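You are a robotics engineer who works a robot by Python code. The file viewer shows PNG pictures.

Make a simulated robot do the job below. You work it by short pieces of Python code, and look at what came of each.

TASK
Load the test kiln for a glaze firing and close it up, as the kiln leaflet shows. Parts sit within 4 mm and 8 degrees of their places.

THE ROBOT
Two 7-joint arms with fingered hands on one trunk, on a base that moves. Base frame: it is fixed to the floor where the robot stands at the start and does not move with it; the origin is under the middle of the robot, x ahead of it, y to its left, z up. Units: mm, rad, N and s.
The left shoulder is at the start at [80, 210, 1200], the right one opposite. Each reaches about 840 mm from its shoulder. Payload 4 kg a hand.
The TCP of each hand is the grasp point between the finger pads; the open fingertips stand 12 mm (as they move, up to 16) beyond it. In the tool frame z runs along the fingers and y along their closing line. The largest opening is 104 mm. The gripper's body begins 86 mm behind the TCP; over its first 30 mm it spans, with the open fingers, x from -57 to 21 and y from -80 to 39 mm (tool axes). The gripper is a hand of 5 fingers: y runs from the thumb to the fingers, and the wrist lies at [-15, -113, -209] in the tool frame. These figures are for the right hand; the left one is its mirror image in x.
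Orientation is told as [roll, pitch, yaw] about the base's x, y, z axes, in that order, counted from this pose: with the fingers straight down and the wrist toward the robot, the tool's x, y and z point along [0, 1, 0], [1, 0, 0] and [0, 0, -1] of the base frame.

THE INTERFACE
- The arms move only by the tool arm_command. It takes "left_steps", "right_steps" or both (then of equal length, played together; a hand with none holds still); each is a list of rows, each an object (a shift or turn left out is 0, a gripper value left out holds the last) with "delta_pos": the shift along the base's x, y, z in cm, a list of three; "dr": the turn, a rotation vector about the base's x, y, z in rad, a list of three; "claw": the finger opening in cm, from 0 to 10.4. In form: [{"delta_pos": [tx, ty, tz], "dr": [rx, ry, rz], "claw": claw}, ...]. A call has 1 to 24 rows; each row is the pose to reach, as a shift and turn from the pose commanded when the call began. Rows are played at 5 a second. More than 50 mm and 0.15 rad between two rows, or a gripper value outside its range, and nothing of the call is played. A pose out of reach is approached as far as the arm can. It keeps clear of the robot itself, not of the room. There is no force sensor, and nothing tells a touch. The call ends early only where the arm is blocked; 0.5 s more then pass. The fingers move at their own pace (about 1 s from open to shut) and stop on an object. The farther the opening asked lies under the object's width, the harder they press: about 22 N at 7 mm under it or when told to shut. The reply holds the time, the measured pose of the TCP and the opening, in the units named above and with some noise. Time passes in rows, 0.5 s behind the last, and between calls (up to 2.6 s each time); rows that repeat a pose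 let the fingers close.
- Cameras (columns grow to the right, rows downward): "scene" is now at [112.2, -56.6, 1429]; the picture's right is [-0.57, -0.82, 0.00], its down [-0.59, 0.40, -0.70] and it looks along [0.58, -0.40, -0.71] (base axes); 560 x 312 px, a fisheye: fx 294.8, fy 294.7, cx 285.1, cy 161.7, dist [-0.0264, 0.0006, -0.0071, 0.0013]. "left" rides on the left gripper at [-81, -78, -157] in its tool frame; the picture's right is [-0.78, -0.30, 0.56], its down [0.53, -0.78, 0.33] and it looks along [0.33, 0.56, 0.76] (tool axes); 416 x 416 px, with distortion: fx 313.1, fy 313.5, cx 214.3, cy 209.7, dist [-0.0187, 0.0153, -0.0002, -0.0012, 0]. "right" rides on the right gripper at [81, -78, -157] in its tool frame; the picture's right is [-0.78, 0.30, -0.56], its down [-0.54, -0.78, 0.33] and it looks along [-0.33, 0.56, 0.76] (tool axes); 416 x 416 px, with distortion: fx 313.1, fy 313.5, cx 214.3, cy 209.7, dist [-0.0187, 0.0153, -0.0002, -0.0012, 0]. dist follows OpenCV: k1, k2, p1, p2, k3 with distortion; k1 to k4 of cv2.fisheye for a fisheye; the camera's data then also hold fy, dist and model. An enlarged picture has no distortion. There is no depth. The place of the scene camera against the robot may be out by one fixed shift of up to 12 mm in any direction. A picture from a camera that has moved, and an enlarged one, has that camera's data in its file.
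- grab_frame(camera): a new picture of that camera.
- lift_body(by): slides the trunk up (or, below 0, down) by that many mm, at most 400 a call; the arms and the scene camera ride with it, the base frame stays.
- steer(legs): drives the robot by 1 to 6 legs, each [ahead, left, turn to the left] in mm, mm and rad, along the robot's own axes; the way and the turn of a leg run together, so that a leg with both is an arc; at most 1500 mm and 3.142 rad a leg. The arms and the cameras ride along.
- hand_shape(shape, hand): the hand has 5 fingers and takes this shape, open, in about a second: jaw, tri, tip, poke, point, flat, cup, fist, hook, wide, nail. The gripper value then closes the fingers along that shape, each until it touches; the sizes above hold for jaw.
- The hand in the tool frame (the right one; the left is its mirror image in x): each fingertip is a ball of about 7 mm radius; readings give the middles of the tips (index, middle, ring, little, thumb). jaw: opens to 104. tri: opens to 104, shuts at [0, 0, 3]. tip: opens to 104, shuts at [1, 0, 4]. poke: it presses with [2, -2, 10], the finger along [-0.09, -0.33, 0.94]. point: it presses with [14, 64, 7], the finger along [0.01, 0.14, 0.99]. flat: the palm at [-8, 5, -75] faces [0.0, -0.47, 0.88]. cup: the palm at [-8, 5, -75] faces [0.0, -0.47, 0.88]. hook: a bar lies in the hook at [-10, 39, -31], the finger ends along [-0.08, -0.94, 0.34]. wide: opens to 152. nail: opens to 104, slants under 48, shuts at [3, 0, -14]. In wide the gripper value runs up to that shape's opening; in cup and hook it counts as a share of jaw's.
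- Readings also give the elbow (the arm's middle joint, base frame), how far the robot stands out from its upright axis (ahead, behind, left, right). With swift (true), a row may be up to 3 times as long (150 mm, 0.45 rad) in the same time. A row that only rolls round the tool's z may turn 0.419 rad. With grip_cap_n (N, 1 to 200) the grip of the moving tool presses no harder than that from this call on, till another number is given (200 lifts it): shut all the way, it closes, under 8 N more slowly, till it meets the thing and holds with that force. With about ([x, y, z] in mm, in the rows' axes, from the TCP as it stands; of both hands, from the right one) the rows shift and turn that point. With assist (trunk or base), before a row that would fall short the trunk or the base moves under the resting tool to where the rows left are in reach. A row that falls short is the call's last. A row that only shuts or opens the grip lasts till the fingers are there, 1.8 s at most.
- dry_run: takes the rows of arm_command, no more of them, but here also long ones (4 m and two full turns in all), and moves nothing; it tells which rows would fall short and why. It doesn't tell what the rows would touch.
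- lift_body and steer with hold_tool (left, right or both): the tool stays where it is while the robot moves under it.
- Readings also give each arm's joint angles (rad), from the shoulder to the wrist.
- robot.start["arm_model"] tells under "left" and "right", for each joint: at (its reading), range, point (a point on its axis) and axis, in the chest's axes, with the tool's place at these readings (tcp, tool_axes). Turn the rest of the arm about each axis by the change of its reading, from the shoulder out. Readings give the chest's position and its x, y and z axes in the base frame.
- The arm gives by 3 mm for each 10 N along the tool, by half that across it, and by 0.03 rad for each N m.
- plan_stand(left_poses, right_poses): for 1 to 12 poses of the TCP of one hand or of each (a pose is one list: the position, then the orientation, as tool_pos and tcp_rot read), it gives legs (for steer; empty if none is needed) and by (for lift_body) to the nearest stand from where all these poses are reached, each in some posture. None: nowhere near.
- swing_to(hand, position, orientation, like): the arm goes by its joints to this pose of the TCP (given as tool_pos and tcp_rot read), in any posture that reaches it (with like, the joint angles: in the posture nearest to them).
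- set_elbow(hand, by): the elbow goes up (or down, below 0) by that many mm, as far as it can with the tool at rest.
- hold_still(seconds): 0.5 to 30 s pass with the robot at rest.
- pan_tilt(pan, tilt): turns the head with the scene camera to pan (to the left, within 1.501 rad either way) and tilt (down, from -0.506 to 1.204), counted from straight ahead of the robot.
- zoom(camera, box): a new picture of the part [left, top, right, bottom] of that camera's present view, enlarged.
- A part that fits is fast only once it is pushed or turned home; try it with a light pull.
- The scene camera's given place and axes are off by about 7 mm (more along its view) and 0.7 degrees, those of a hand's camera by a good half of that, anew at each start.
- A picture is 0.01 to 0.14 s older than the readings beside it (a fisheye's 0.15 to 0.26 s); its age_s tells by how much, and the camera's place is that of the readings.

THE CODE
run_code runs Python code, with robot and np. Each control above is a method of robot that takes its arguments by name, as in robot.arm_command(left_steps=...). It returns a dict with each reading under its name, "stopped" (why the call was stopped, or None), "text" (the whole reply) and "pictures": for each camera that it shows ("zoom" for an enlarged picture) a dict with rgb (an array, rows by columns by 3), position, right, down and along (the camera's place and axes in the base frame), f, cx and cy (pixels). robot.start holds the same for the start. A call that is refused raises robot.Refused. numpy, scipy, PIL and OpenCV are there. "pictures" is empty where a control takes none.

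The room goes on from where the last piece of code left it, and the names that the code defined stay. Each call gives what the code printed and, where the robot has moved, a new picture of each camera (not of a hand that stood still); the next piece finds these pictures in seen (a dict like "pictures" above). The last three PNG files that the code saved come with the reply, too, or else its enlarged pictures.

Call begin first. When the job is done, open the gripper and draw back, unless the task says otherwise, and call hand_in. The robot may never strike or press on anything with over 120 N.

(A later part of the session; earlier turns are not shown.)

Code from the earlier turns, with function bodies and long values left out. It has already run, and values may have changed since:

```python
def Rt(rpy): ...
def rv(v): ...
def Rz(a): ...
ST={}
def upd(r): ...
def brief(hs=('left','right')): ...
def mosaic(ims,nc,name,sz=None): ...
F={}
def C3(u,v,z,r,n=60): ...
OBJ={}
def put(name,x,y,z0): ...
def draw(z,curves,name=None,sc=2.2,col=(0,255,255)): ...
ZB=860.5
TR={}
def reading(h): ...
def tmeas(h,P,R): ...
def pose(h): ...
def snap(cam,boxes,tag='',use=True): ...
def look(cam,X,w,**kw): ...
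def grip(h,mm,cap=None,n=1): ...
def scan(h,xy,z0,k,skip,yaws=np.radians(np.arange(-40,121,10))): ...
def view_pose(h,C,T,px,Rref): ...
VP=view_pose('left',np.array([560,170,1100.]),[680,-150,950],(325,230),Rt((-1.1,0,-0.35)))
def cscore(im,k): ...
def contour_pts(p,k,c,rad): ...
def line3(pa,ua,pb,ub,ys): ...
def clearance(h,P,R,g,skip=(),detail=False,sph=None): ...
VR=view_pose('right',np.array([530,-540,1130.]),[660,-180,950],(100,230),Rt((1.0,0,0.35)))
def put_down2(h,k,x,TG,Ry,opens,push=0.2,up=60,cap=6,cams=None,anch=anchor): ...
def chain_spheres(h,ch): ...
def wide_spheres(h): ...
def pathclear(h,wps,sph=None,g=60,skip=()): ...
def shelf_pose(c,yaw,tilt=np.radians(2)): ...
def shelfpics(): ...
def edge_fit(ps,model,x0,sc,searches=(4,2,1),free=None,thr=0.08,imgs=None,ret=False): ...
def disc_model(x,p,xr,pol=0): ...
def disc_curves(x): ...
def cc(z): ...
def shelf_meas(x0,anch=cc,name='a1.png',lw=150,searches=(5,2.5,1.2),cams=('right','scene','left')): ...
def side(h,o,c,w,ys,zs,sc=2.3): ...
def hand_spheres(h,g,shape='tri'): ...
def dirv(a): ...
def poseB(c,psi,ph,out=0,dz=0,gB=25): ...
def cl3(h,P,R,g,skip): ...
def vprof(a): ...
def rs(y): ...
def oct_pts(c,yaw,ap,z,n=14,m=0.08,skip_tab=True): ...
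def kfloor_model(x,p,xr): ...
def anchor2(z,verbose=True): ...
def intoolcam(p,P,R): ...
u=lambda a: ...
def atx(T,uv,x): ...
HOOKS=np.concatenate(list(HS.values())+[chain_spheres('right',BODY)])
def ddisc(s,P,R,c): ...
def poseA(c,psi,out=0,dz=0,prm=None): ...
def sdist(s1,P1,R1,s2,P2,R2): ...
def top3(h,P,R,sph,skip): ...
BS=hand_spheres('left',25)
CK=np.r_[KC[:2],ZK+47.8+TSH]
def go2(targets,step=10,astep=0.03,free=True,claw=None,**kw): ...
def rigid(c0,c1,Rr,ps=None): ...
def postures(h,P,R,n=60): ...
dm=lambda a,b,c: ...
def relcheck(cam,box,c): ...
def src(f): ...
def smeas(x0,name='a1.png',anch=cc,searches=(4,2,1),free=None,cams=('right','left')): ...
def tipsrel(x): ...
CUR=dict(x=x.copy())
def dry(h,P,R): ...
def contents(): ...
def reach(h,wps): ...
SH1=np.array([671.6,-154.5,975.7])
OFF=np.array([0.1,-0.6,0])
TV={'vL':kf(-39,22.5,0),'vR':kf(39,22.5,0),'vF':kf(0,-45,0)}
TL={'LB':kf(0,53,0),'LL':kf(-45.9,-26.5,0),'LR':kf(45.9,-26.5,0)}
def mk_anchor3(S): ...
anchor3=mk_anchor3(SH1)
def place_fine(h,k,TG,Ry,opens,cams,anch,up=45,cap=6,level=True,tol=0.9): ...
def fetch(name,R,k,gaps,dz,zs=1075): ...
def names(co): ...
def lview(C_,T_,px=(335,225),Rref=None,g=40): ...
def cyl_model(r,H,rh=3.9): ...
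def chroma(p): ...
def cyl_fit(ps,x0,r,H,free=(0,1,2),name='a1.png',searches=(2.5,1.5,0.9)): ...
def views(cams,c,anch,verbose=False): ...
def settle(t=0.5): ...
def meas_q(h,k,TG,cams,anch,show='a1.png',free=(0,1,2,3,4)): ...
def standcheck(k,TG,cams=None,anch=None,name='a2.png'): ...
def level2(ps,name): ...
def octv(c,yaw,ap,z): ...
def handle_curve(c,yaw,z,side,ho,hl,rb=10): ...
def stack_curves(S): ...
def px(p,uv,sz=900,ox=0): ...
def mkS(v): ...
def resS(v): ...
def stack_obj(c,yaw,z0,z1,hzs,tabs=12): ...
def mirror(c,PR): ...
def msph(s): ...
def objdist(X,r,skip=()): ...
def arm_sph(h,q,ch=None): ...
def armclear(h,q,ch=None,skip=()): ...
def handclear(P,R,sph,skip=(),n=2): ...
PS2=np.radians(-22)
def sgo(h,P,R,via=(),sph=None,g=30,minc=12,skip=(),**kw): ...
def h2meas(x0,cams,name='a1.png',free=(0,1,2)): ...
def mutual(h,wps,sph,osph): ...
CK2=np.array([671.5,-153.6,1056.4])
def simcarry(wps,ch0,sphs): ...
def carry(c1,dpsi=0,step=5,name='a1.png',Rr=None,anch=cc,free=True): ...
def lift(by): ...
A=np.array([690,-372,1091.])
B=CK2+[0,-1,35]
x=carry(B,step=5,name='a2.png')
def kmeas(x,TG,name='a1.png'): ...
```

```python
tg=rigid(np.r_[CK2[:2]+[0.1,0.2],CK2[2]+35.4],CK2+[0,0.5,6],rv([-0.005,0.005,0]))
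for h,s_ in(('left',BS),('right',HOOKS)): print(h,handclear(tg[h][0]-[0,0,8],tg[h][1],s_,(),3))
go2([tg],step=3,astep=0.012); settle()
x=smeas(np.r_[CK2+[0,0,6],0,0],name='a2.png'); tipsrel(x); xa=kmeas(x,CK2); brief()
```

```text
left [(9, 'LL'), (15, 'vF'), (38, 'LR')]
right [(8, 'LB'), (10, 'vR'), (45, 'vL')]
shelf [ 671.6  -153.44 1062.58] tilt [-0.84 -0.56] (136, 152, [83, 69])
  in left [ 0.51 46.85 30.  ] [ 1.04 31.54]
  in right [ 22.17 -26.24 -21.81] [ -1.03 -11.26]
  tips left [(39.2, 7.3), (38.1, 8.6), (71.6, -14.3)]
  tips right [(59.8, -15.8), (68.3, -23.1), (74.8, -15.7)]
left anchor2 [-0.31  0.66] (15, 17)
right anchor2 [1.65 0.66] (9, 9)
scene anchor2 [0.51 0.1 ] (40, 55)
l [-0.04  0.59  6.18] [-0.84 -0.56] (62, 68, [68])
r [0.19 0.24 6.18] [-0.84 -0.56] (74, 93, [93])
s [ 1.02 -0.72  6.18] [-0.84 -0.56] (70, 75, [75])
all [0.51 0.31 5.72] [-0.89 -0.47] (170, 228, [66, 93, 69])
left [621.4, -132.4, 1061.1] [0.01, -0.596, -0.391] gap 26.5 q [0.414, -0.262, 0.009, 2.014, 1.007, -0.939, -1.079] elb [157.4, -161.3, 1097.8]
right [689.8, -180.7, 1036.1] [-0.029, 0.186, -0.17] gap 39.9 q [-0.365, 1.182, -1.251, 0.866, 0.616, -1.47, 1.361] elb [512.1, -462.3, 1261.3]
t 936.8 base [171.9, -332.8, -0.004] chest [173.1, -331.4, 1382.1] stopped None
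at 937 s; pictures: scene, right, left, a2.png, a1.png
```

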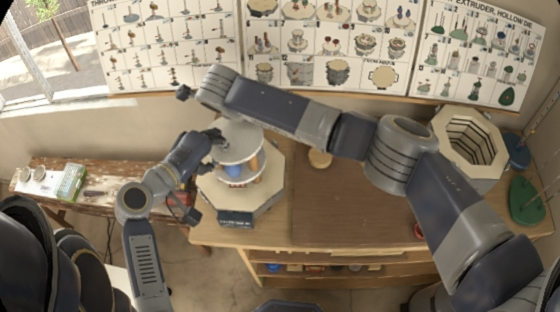

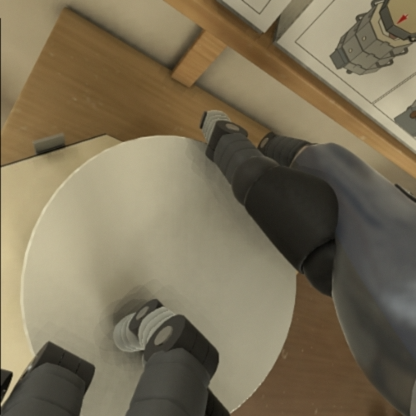

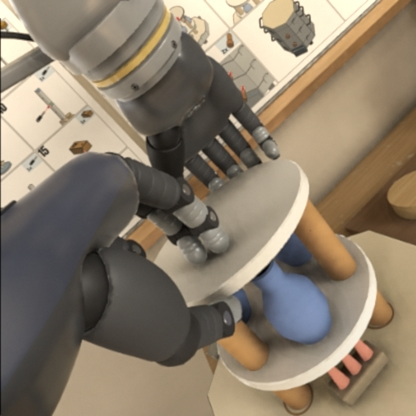

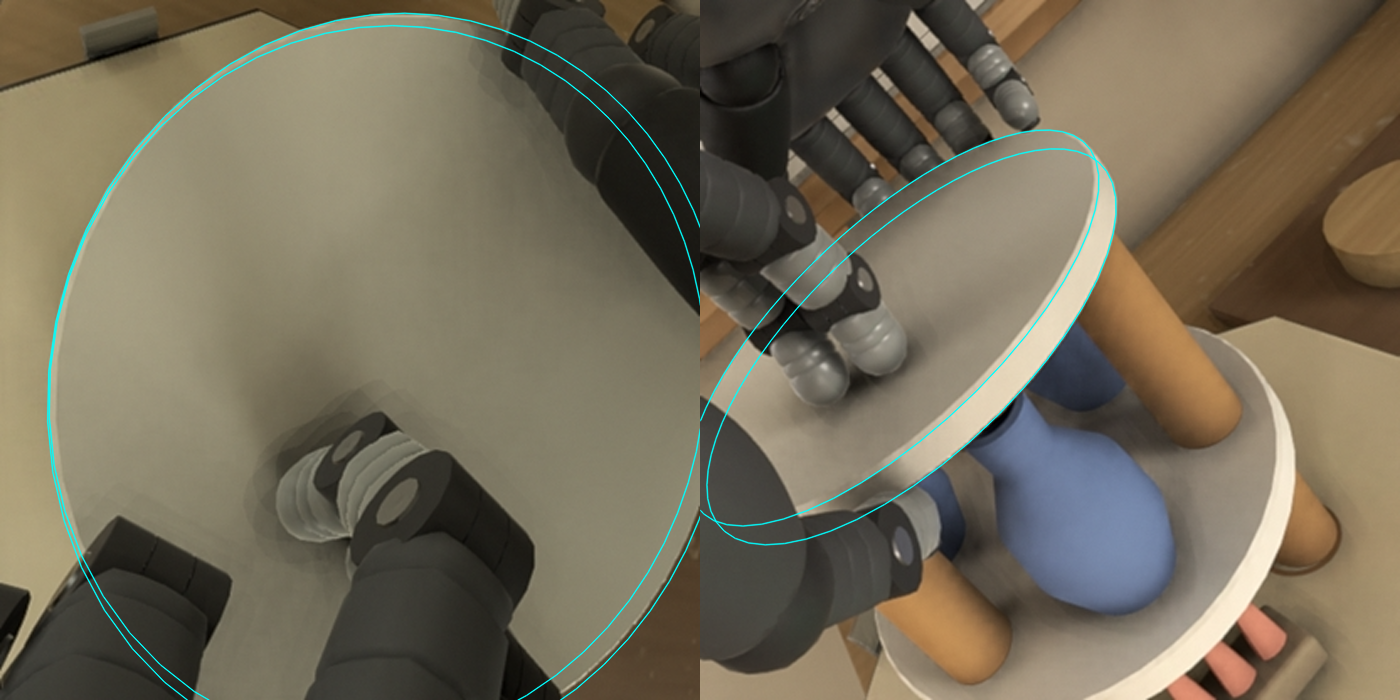

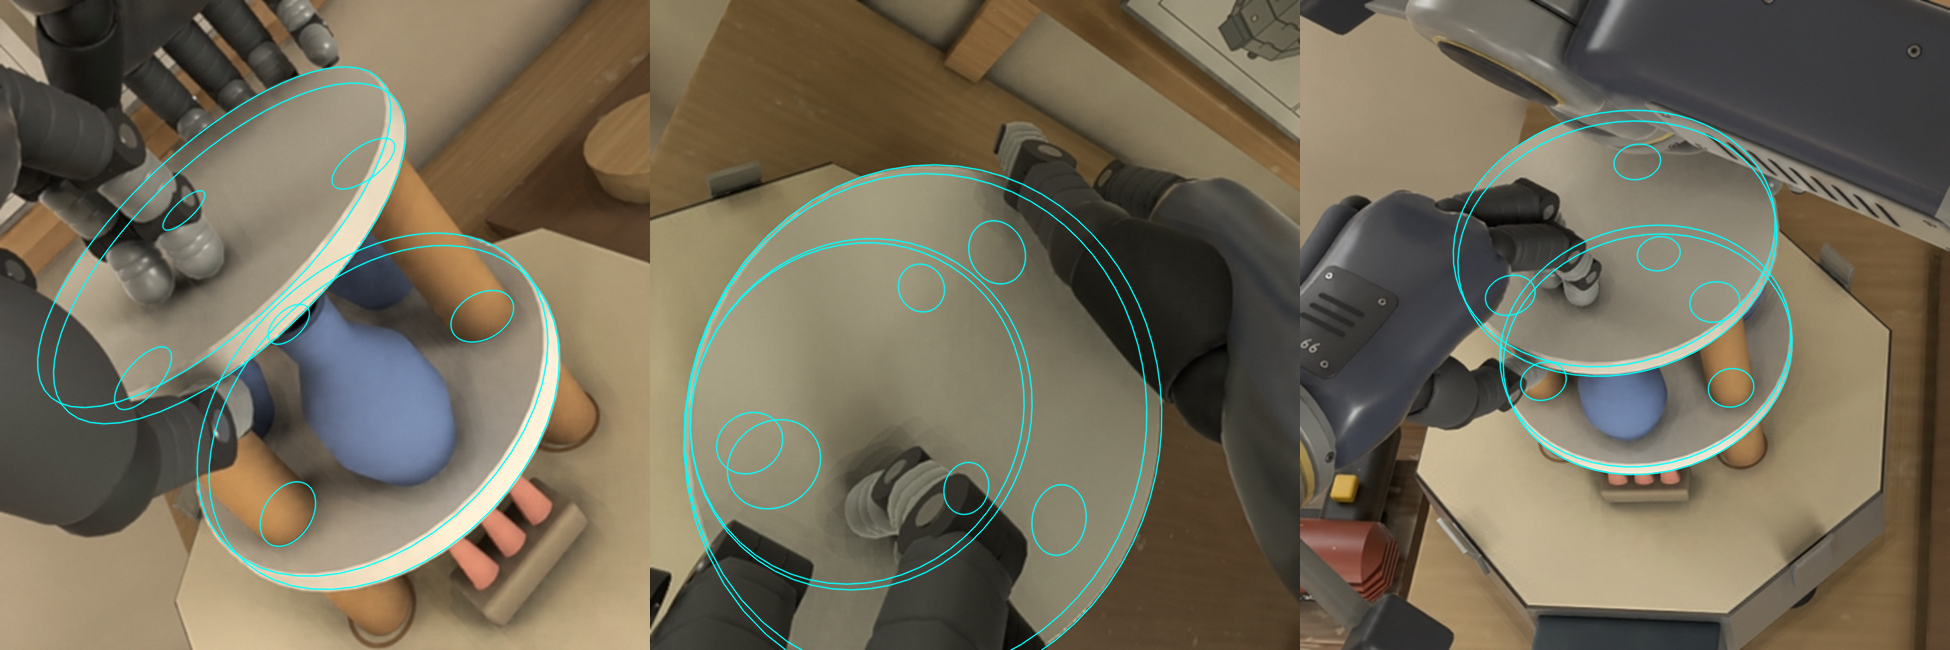

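```python
lift(-5); settle()
x=smeas(np.r_[CK2+[0,0,1],0,0],name='a2.png'); tipsrel(x); print(ST['right_fingertips'][0],ST['chest position'])
grip('left',25); settle(); x=smeas(x,name='a2.png'); tipsrel(x); print(ST['left_finger_gap'],ST['right_fingertips'][0]); xa=kmeas(x,CK2)
```

```text
left after lift off [ 0.17 -0.15  1.28]
right after lift off [-0.73 -0.64  2.1 ]
shelf [ 671.77 -154.   1058.39] tilt [-0.03 -0.9 ] (141, 152, [83, 69])
  in left [-0.05 47.21 30.02] [ 0.18 31.54]
  in right [ 22.55 -26.16 -21.18] [ -1.85 -11.45]
  tips left [(39.3, 7.3), (38.9, 7.8), (71.9, -14.5)]
  tips right [(59.3, -15.4), (68.6, -22.2), (75.2, -14.6)]
[8.7, 33.4, -17.1] [171.9, -330.7, 1378.5]
shelf [ 671.72 -154.09 1058.36] tilt [-0.01 -1.02] (139, 153, [85, 68])
  in left [-0.16 47.19 30.03] [ 0.12 31.46]
  in right [ 22.45 -26.2  -21.14] [ -1.88 -11.56]
  tips left [(39.3, 7.4), (38.9, 7.8), (71.9, -14.3)]
  tips right [(58.5, -16.5), (68.6, -22.3), (75.2, -14.6)]
26.2 [8.1, 32.6, -15.9]
left anchor2 [-0.34  0.65] (17, 18)
right anchor2 [1.17 1.11] (9, 9)
scene anchor2 [0.5  0.11] (47, 57)
l [0.05 0.09 1.96] [-0.01 -1.02] (64, 67, [67])
r [ 0.04 -0.5   1.96] [-0.01 -1.02] (74, 94, [94])
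s [ 0.6  -0.95  1.96] [-0.01 -1.02] (70, 76, [76])
all [ 0.39 -0.43  1.74] [ 0.09 -0.92] (205, 246, [73, 94, 79])
at 939 s; pictures: scene, right, left, a2.png, a1.png
```

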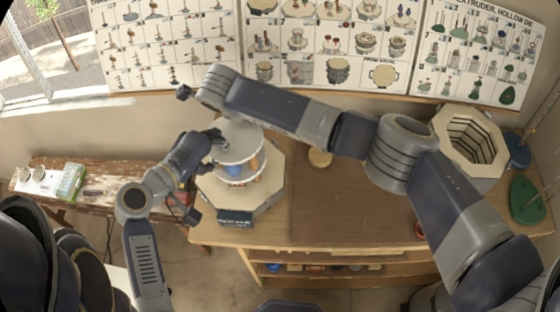

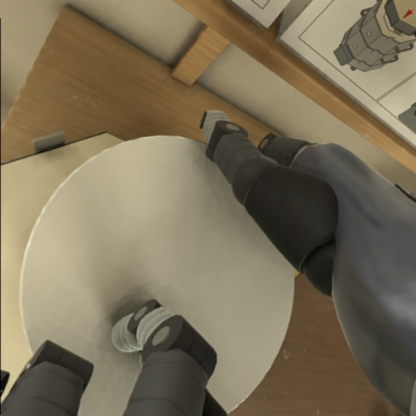

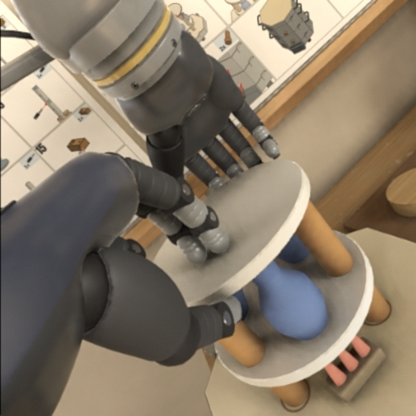

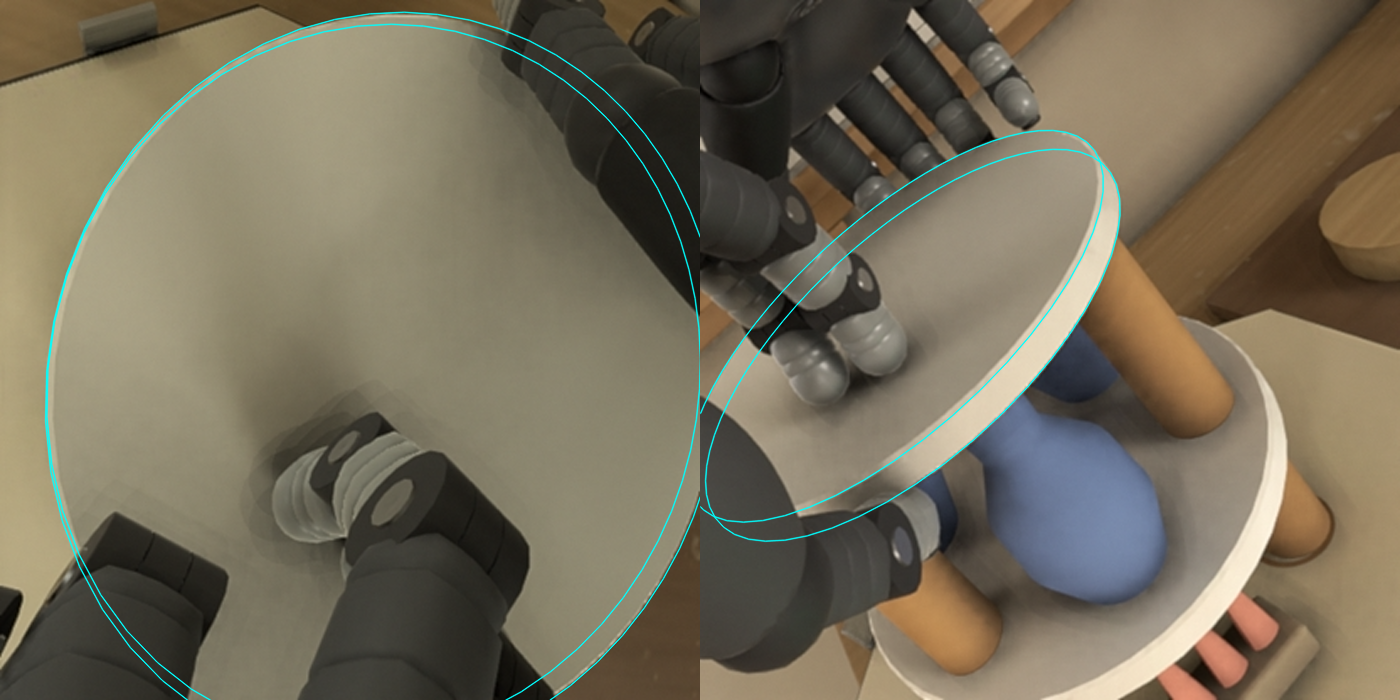

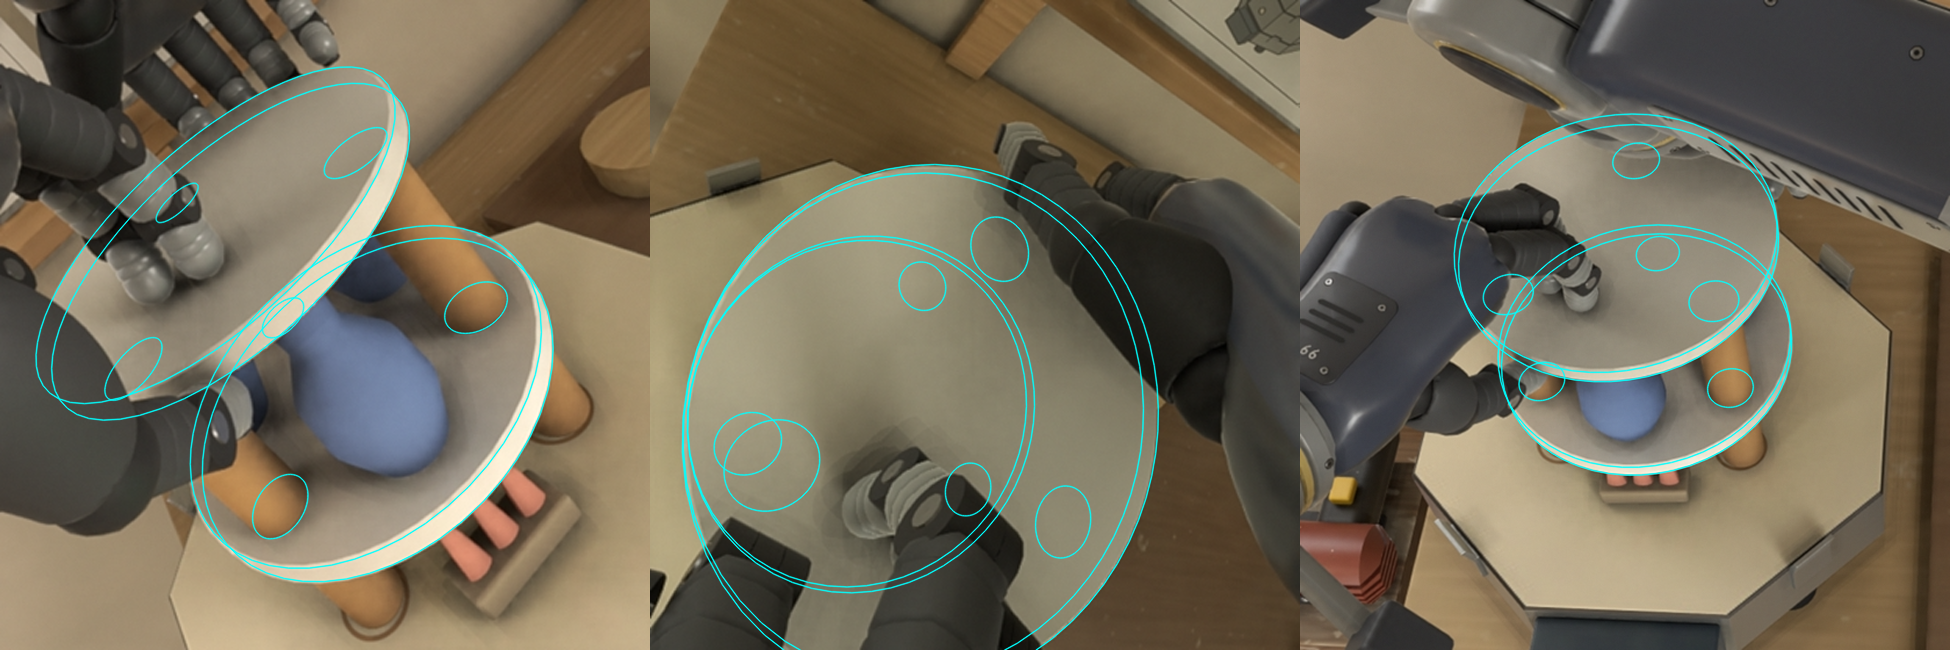

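```python
Pl,Rl=pose('left'); Pr,Rr_=pose('right')
go2([dict(left=(Pl+[0,0,-1],Rl),right=(Pr+[0,0,-4],Rr_))],step=1,free=False); settle()
x=smeas(x-[0,0,1.5,0,-0.015],name='a2.png'); tipsrel(x)
for g in (29,33,39): grip('left',g); print(ST['left_finger_gap'])
settle(); x=smeas(x,name='a2.png'); tipsrel(x); xa=kmeas(x,CK2); brief()
```

```text
note right reading off by [-1.57 -3.44 -0.94] [ 0.22 -2.64 -1.22]
shelf [ 671.6  -152.96 1057.3 ] tilt [-0.57 -0.36] (116, 132, [77, 55])
  in left [ 0.88 46.69 29.97] [ 0.91 31.81]
  in right [ 24.46 -27.19 -24.28] [ -1.21 -10.96]
  tips left [(38.3, 5.9), (37.5, 8.2), (70.5, -15.4)]
  tips right [(59.5, -19.3), (70.0, -25.3), (76.9, -17.8)]
29.8
34.1
39.9
shelf [ 671.63 -153.12 1059.14] tilt [-0.57 -0.45] (104, 122, [66, 56])
  in left [ 0.76 47.8  28.5 ] [ 0.87 31.75]
  in right [ 24.25 -27.47 -26.09] [ -1.24 -11.04]
  tips left [(32.4, 8.7), (31.6, 8.7), (76.6, -20.7)]
  tips right [(59.3, -21.2), (69.8, -27.2), (76.7, -19.7)]
left anchor2 [-1.11  2.06] (11, 12)
right anchor2 [ 2.06 -0.02] (8, 8)
scene anchor2 [0.5  0.14] (42, 56)
l [ 0.56 -1.05  2.74] [-0.57 -0.45] (42, 70, [70])
r [0.14 0.57 2.74] [-0.57 -0.45] (71, 76, [76])
s [ 0.95 -1.41  2.74] [-0.57 -0.45] (67, 72, [72])
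all [0.48 0.34 1.87] [1.31 0.84] (164, 218, [65, 93, 60])
left [621.4, -133.1, 1055.0] [0.011, -0.6, -0.39] gap 40.4 q [0.436, -0.264, -0.005, 2.005, 1.018, -0.941, -1.096] elb [161.9, -164.8, 1095.2]
right [689.1, -184.4, 1028.7] [-0.03, 0.183, -0.171] gap 39.8 q [-0.356, 1.176, -1.267, 0.871, 0.618, -1.459, 1.367] elb [515.3, -464.3, 1257.0]
t 944.1 base [171.9, -332.8, -0.004] chest [172.4, -330.9, 1379.3] stopped None
at 944 s; pictures: scene, right, left, a2.png, a1.png
```

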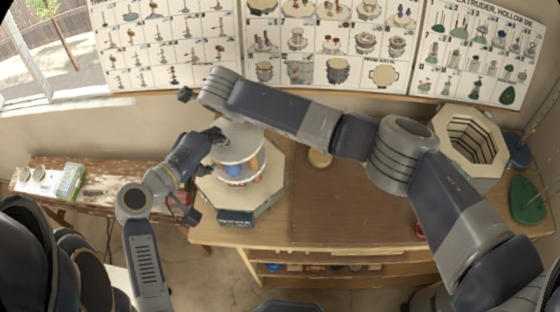

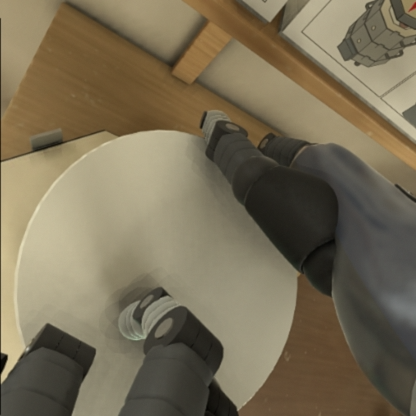

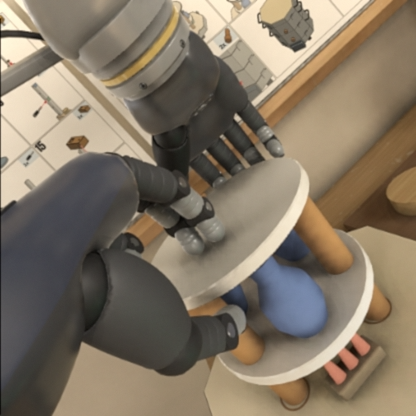

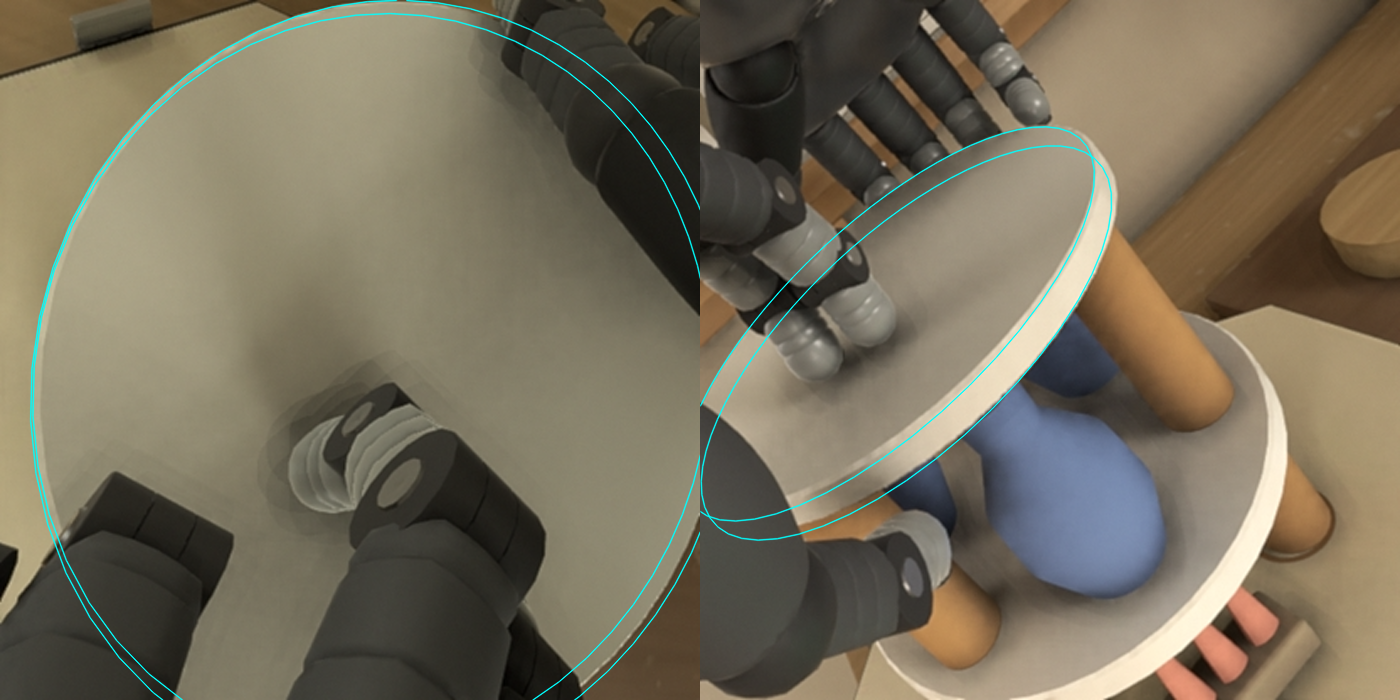

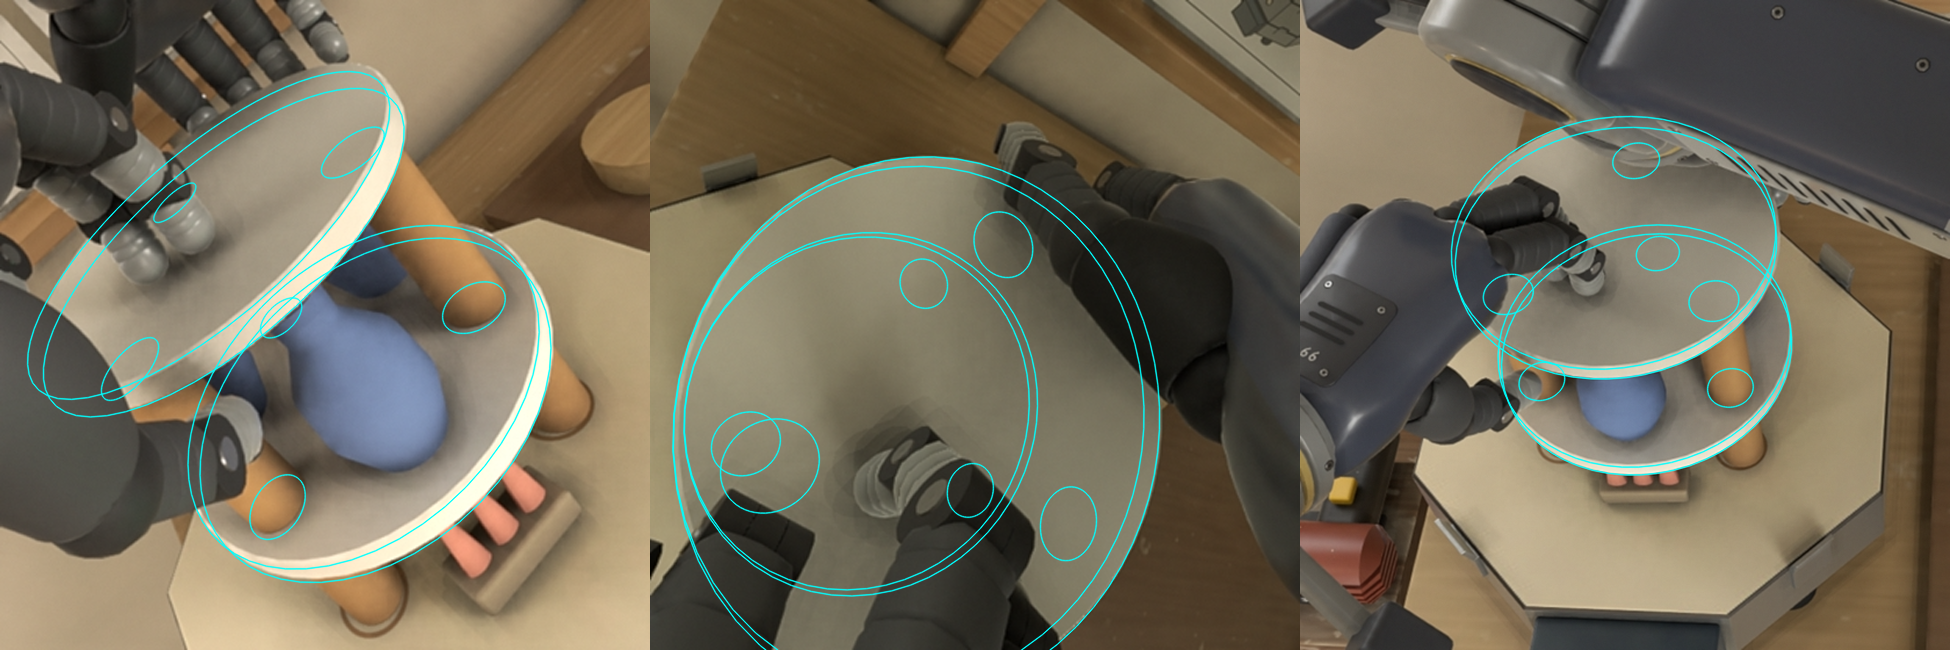

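```python
Pl,Rl=pose('left'); Pr,Rr_=pose('right'); d=dirv(PS2)
go2([dict(left=(Pl+[0,0,3],Rl),right=(Pr+[0,0,2],Rr_))],step=1.5,free=False); settle()
x=smeas(x,name='a2.png'); tipsrel(x)
print(handclear(Pr+[0,0,2]+d*24,Rr_,HOOKS,(),3),handclear(Pr+[0,0,45]+d*24,Rr_,HOOKS,(),3))
go2([dict(left=(Pl+[0,0,5]-d*18,Rl),right=(Pr+[0,0,2]+d*24,Rr_))],step=4,free=True); settle()
x=smeas(x,name='a2.png'); tipsrel(x); xa=kmeas(x,CK2); brief()
```

```text
shelf [ 672.87 -154.52 1059.32] tilt [ 0.12 -0.25] (133, 144, [68, 76])
  in left [-0.1  47.78 31.17] [ 0.31 32.13]
  in right [ 23.13 -26.16 -24.49] [ -1.86 -10.72]
  tips left [(33.6, 10.8), (33.3, 10.6), (77.9, -19.1)]
  tips right [(59.1, -17.6), (68.7, -24.7), (75.4, -17.1)]
[(25, 'leaflet'), (26, 'LB'), (33, 'vR')] [(33, 'leaflet'), (43, 'LB'), (52, 'vR')]
shelf [ 673.61 -154.78 1057.49] tilt [ 0.14 -0.41] (105, 137, [37, 100])
  in left [-0.21 60.89 45.63] [ 0.23 32.02]
  in right [ 29.03 -47.56 -18.91] [ -1.91 -10.83]
  tips left [(52.1, 15.6), (51.9, 15.4), (96.9, -14.2)]
  tips right [(81.9, -16.1), (90.9, -23.1), (96.1, -15.5)]
left anchor2 [-0.26  1.11] (20, 21)
right anchor2 [1.61 0.68] (8, 8)
scene anchor2 [0.52 0.11] (41, 55)
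l [ 1.98 -0.21  1.09] [ 0.14 -0.41] (91, 96, [96])
r [ 0.72 -0.11  1.09] [ 0.14 -0.41] (45, 47, [47])
s [ 1.75 -0.83  1.09] [ 0.14 -0.41] (93, 112, [112])
all [ 1.3  -0.34  1.3 ] [ 0.12 -0.19] (200, 256, [96, 46, 114])
left [603.1, -126.1, 1061.5] [0.01, -0.6, -0.389] gap 40.4 q [0.454, -0.305, 0.038, 2.054, 1.054, -0.991, -1.124] elb [152.3, -173.4, 1098.8]
right [712.0, -192.4, 1031.2] [-0.03, 0.183, -0.171] gap 39.7 q [-0.349, 1.192, -1.25, 0.81, 0.625, -1.422, 1.307] elb [512.5, -462.9, 1260.7]
t 947.5 base [171.9, -332.8, -0.004] chest [172.4, -331.0, 1379.3] stopped None
at 947 s; pictures: scene, right, left, a2.png, a1.png
```

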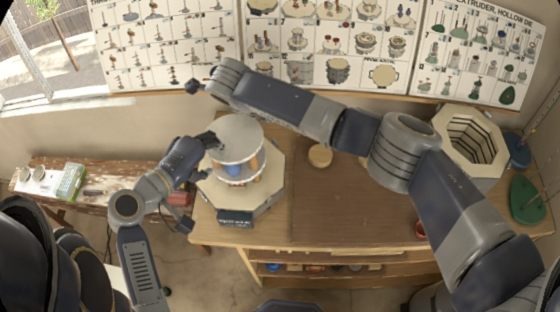

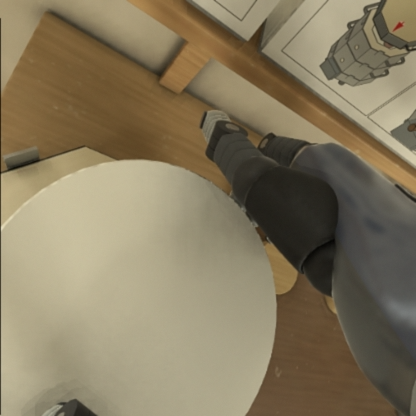

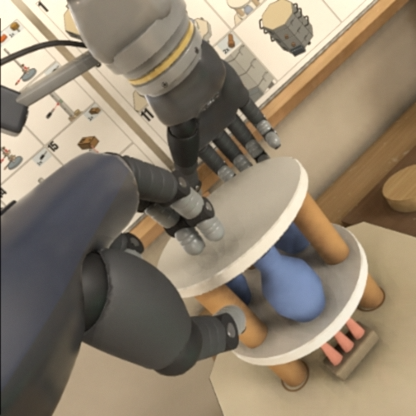

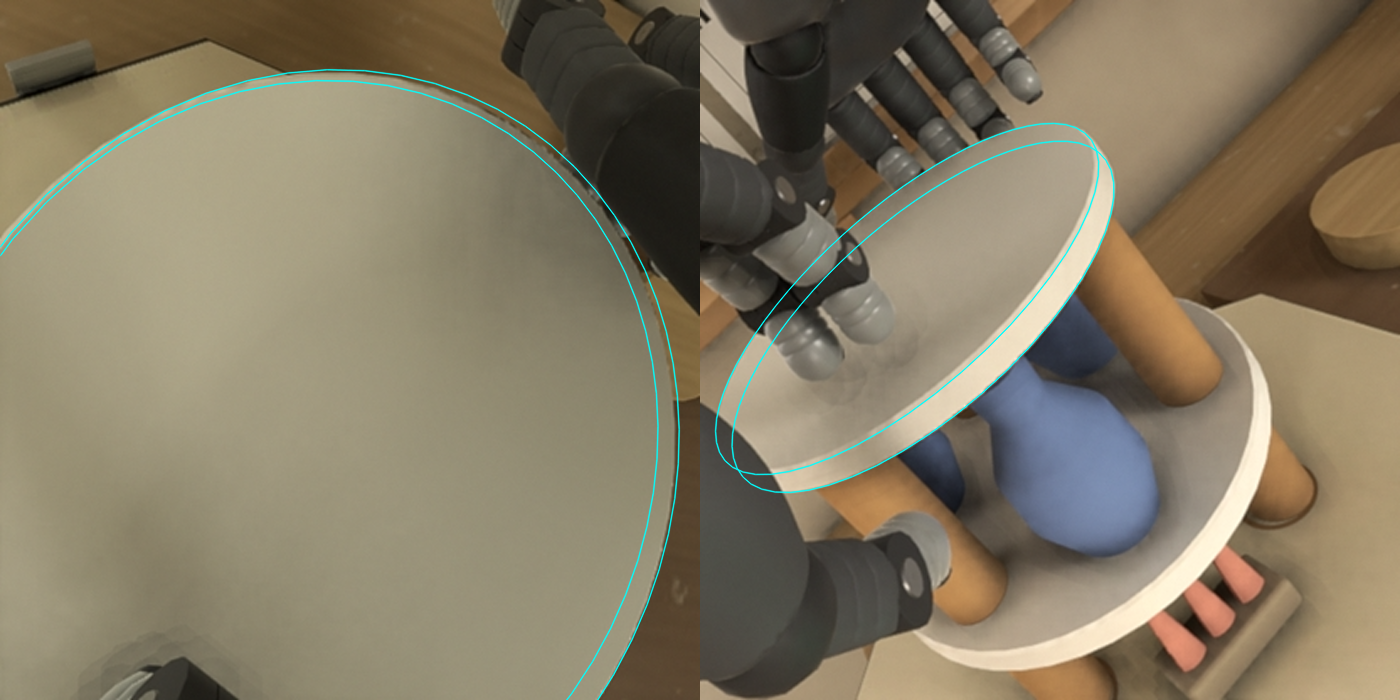

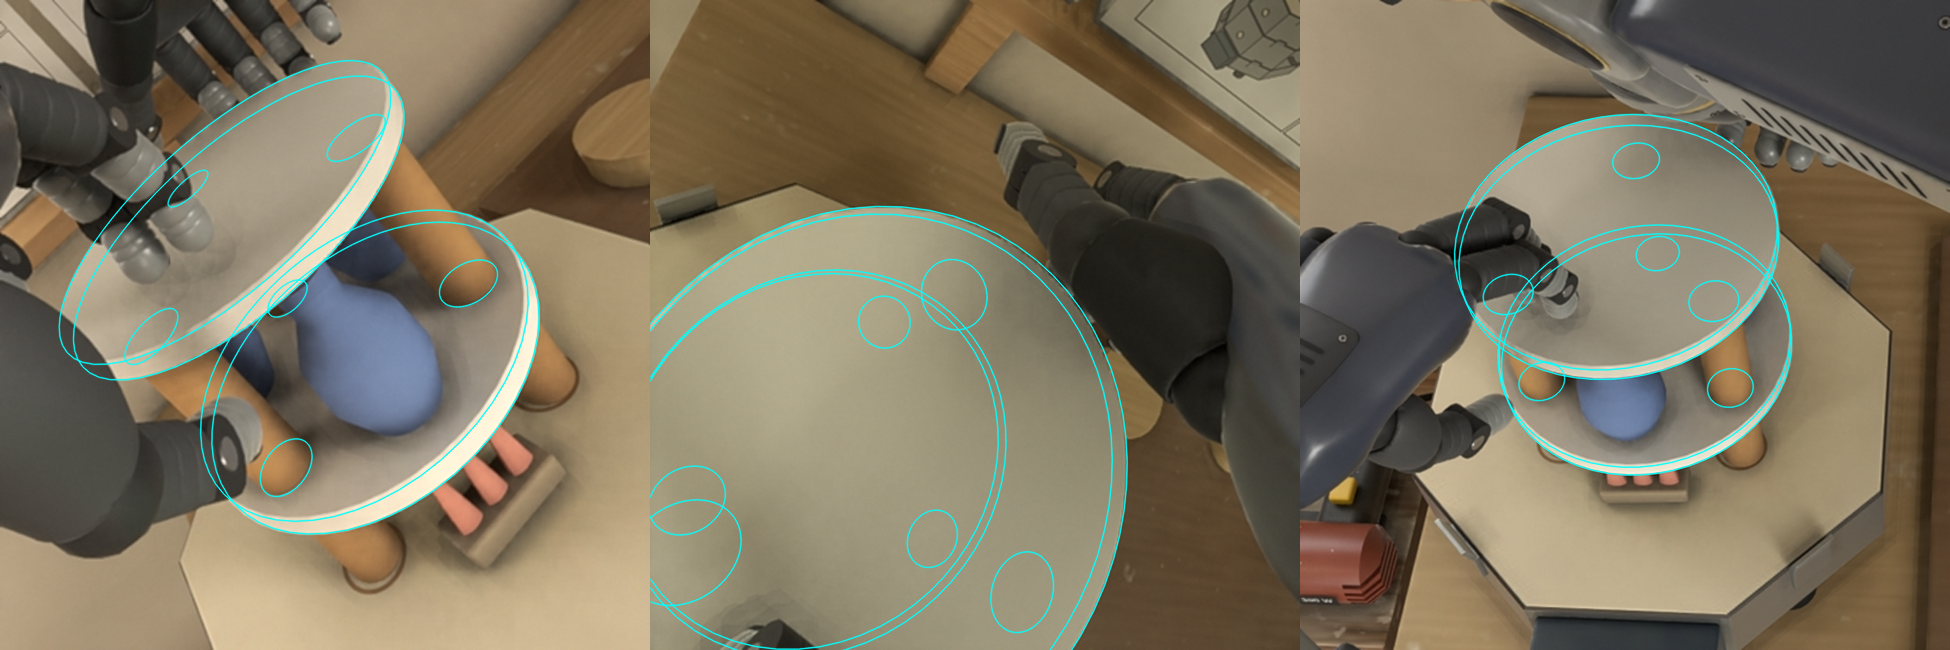

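```python
Pl,Rl=pose('left'); Pr,Rr_=pose('right')
go2([dict(left=(Pl+[0,0,8]-d*15,Rl),right=(Pr+[0,0,0]+d*5,Rr_)),dict(left=(Pl+[0,0,35]-d*35,Rl),right=(Pr+[0,0,50]+d*4,Rr_))],step=6)
put('H2',CK2[0]+1,CK2[1],CK2[2]-7.5)
sgo('right',Pr+[-40,-170,70],Rr_,sph=HOOKS,minc=12,step=20)
upd(robot.hand_shape(shape='tri',hand='right')); grip('right',60,6)
VP3=view_pose('left',np.array([540,150,1190.]),CK2+[0,0,-40],(320,225),VP[1])
sgo('left',*VP3,via=[(np.array([560,-20,1110.]),Rl)],g=40,step=25,astep=0.08,fix=1)
VR3=view_pose('right',np.array([530,-500,1190.]),CK2+[0,0,-40],(95,225),VR[1]); print(VR3[0])
sgo('right',*VR3,g=60,step=25,astep=0.08,fix=1); settle()
ps=views([('left',230,CK2-[0,0,50]),('scene',112,CK2-[0,0,65]),('right',210,CK2-[0,0,50])],None,anchor2,True)
xx,info=edge_fit(ps,dm,np.r_[CK2+[1,0,1],0,0],[1,1,1,.014,.014],(3,1.5,1)); print('shelf2',xx[:3]-CK2,np.degrees(xx[3:]),info); SH2=xx[:3].copy()
x1,info=edge_fit(ps,dm,np.r_[SH1,0,0],[1,1,1,.014,.014],(3,1.5,1)); print('shelf1',x1[:3]-CK,np.degrees(x1[3:]),info)
for k in TL:
    x,info=cyl_fit(ps,np.r_[TL[k],0,0],11,72,(0,1),None); print(k,x[:3]-TL[k]+OFF,info[:2])
def allcurves():
    cur=disc_curves(np.r_[CK2+[0,0,0.8],0,0])+disc_curves(np.r_[CK+[0,0,1.2],0,0])
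    for k in TL: cur+=[C3(*(TL[k]-OFF)[:2],TL[k][2]-72,11)]
    for k in TV: cur+=[C3(*(TV[k]-OFF)[:2],976.2+z,r) for r,z in((13,0),(19.7,16.5),(10,62.3))]
    return cur
mosaic([draw(p,allcurves(),sc=650/p['rgb'].shape[0]) for p in ps],3,'a1.png'); brief()
```

```text
right path (32.2, 'H2') arm (148, 'rings') elbow [502.3, -632.1, 1244.1]
left path (47.5, 'H2') arm (203, 'H2') elbow [376.1, -18.2, 1126.2]
[ 616.58 -387.62 1059.51]
right path (84.5, 'rings') arm (97, 'rings') elbow [231.9, -687.2, 1116.5]
left anchor2 [-0.55 -0.05] (21, 28)
scene anchor2 [0.58 0.3 ] (52, 66)
right anchor2 [0.15 0.37] (15, 20)
shelf2 [ 2.18 -0.22  0.49] [-0.34 -0.3 ] (292, 325, [139, 137, 49])
shelf1 [ 0.29 -1.35  0.67] [-0.08  0.24] (160, 176, [71, 52, 53])
LB [1.13 0.6  0.  ] (31, 38)
LL [ 0.2  -1.19  0.  ] (132, 164)
LR [ 0.03 -0.62  0.  ] (163, 201)
left [620.1, 38.3, 1052.4] [-1.075, -0.116, -0.13] gap 40.5 q [0.747, 0.628, 0.375, 0.918, 0.99, -1.96, -0.606] elb [373.4, -17.4, 1124.4]
right [616.1, -387.4, 1059.0] [1.072, -0.171, 0.141] gap 60.4 q [1.571, 0.489, -1.836, 1.682, 1.641, -0.709, -0.157] elb [231.9, -687.2, 1116.5]
t 965.3 base [171.9, -332.8, -0.004] chest [172.1, -331.5, 1378.8] stopped None
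at 965 s; pictures: scene, right, left, a1.png
```

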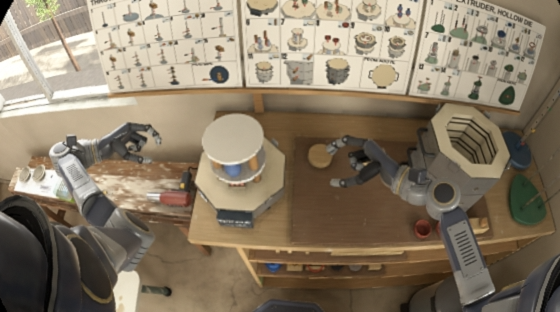

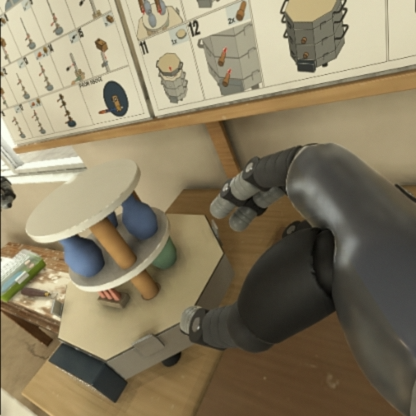

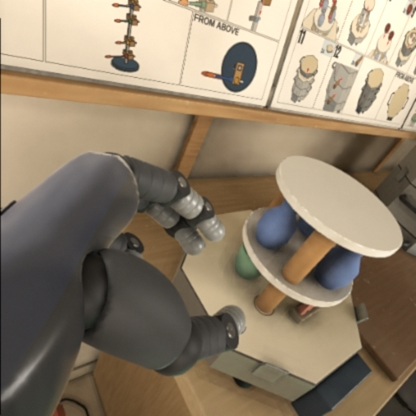

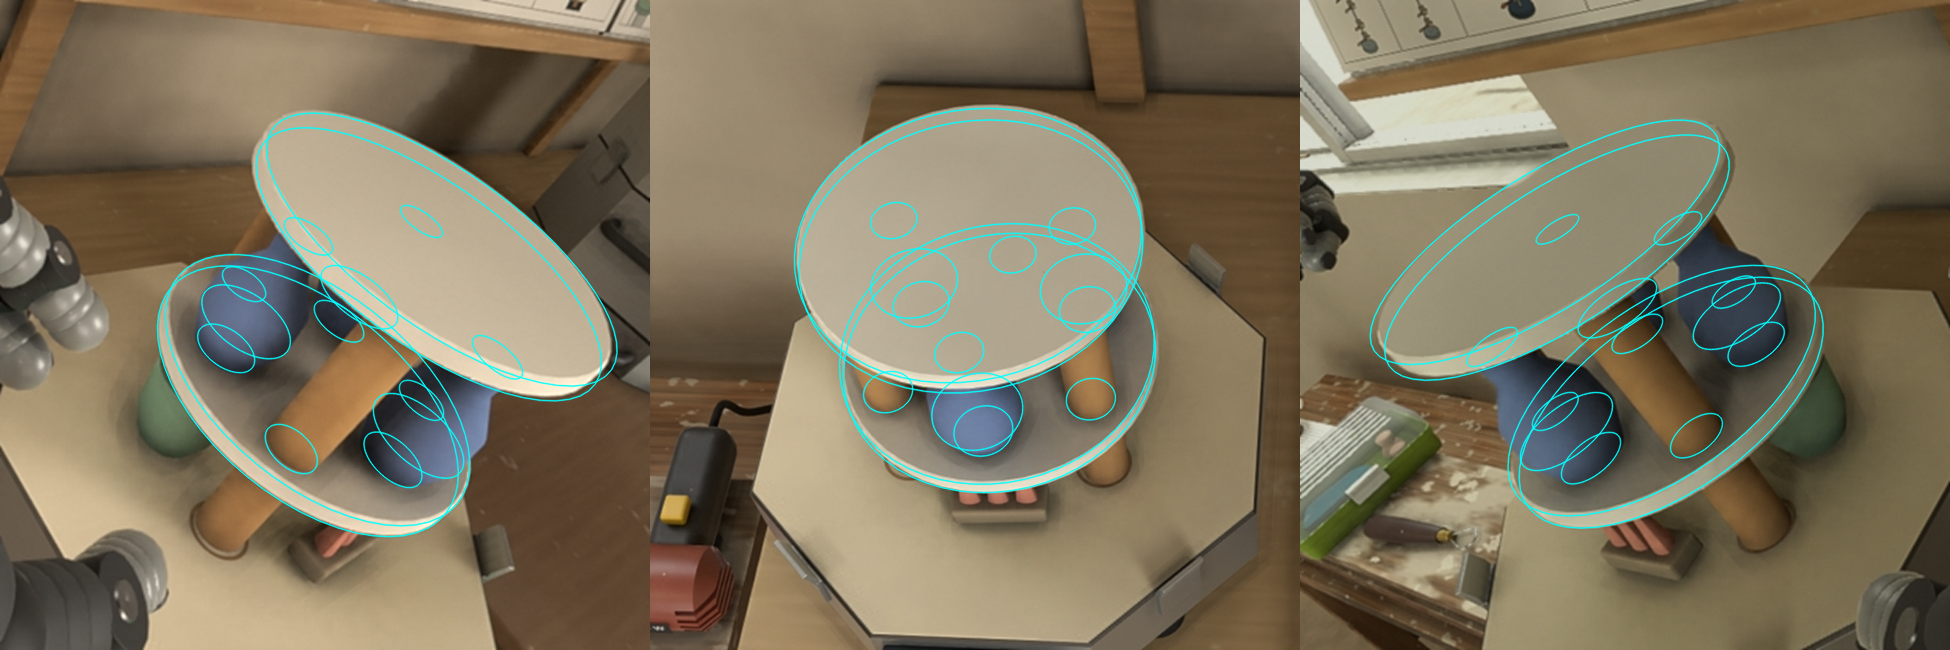

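```python
ps3=views([('left',230,CK2-[0,0,50]),('scene',100,CK2-[0,0,40]),('right',210,CK2-[0,0,50])],None,anchor3,True)
for p in ps3:
    x1,info=edge_fit([p],dm,np.r_[CK2+[1.5,0,0.7],0,0],[1,1,1,.014,.014],(3,1.5,1),free=(0,1)); print(p['cam'],x1[:3]-CK2,info)
xx,info=edge_fit(ps3,dm,np.r_[CK2+[1.5,0,0.7],0,0],[1,1,1,.014,.014],(3,1.5,1),free=(0,1,2)); print('all',xx[:3]-CK2,info)
```

```text
left anchor3 [-0.74 -0.33] (67, 76)
scene anchor3 [0.48 0.47] (50, 56)
right anchor3 [-0.23  0.77] (47, 53)
left [1.66 0.45 0.7 ] (94, 125, [125])
scene [ 2.08 -0.31  0.7 ] (139, 139, [139])
right [ 1.61 -1.44  0.7 ] (54, 65, [65])
all [ 2.06 -0.35  0.7 ] (239, 317, [123, 139, 55])
at 965 s; pictures: 2065_zoom.png, 2067_zoom.png, 2069_zoom.png
```

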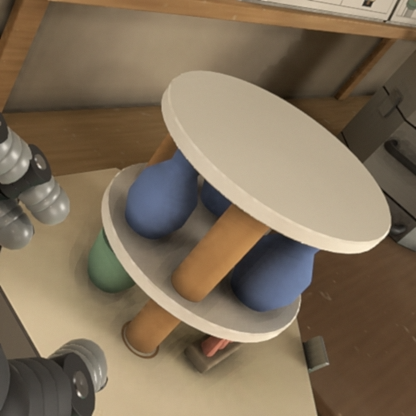

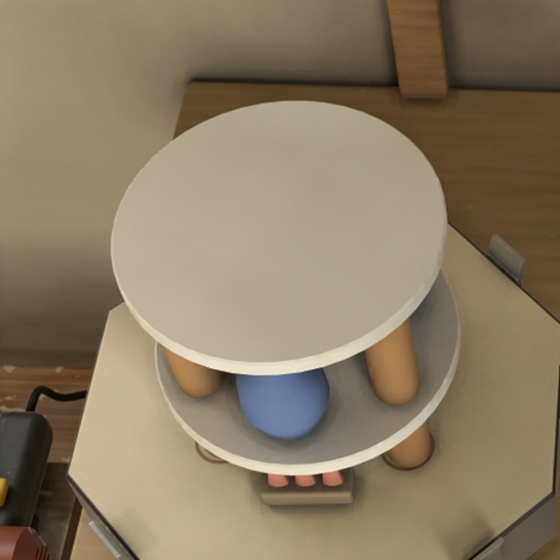

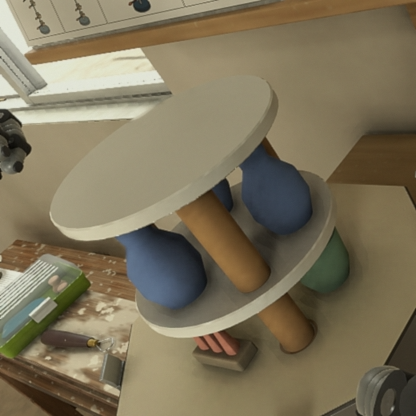

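```python
SH2=np.array([673.4,-154.0,1057.1]); put('H2',SH2[0],SH2[1],SH2[2]-8); anchor4=mk_anchor3(SH2)
print(OBJ['block'],OBJ['b1'],OBJ['b2'])
for n in('b1','b2'): print(n,scan('right',F[n],ZB,'b',[n],yaws=np.radians(np.arange(-60,121,15))))
Pb=np.array([520,-640,990.]); Rb=Rt((0,-0.15,0.35))
sgo('right',Pb,Rb,via=[(np.array([570,-480,1050.]),Rt((0.4,-0.2,0.3)))],g=60,step=25,astep=0.08,fix=1)
lift(-60); settle(); brief()
PB=[cc(look('right',np.array([558,-697,875.]),200)),cc(look('scene',np.array([558,-697,875.]),60))]
mosaic(PB,2,'a1.png',800)
```

```text
[(np.float64(570.47), np.int64(-868), 17, 861.4, 894), (np.float64(569.95), np.int64(-860), 17, 861.4, 894), (np.float64(569.43), np.int64(-852), 17, 861.4, 894), (np.float64(568.91), np.int64(-844), 17, 861.4, 894), (np.float64(568.39), np.int64(-836), 17, 861.4, 894), (np.float64(567.87), np.int64(-828), 17, 861.4, 894), (np.float64(567.35), np.int64(-820), 17, 861.4, 894), (np.float64(566.83), np.int64(-812), 17, 861.4, 894), (np.float64(566.31), np.int64(-804), 17, 861.4, 894), (np.float64(565.79), np.int64(-796), 17, 861.4, 894)] [(np.float64(555.3153998488863), np.float64(-661.4787816569504), 25, 861.4, 883.4)] [(np.float64(561.1108409989934), np.float64(-732.4781784902174), 25, 861.4, 883.4)]
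b1 -60:-4b2 -45:4b2 -30:10ri -15:11ri 0:17ri 15:14ri 30:15ri 45:16ri 60:10b2 75:1b2 90:-15ri 105:-38ri 120:-49ri
b2 -60:-6bl -45:-3ri -30:-8ri -15:-15ri 0:-20ri 15:-19ri 30:-10ri 45:-13ri 60:-15ri 75:-16ri 90:-13ri 105:-36ri 120:-49ri
right path (62.3, 'rings') arm (110, 'cabinet') elbow [149.5, -820.6, 1319.2]
left after lift off [ 0.12 -1.7   1.02]
right after lift off [-0.58 -0.78 -0.95]
left [620.8, 37.7, 994.3] [-1.075, -0.116, -0.129] gap 40.5 q [0.752, 0.63, 0.363, 0.913, 0.997, -1.955, -0.606] elb [372.0, -16.0, 1065.5]
right [519.8, -640.4, 928.9] [0.001, -0.152, 0.346] gap 60.4 q [1.866, 1.328, -2.318, 1.998, 0.815, -0.25, 0.182] elb [153.0, -821.4, 1259.7]
t 971.5 base [171.9, -332.8, -0.004] chest [172.2, -333.7, 1318.1] stopped None
at 972 s; pictures: scene, right, left, a1.png
```

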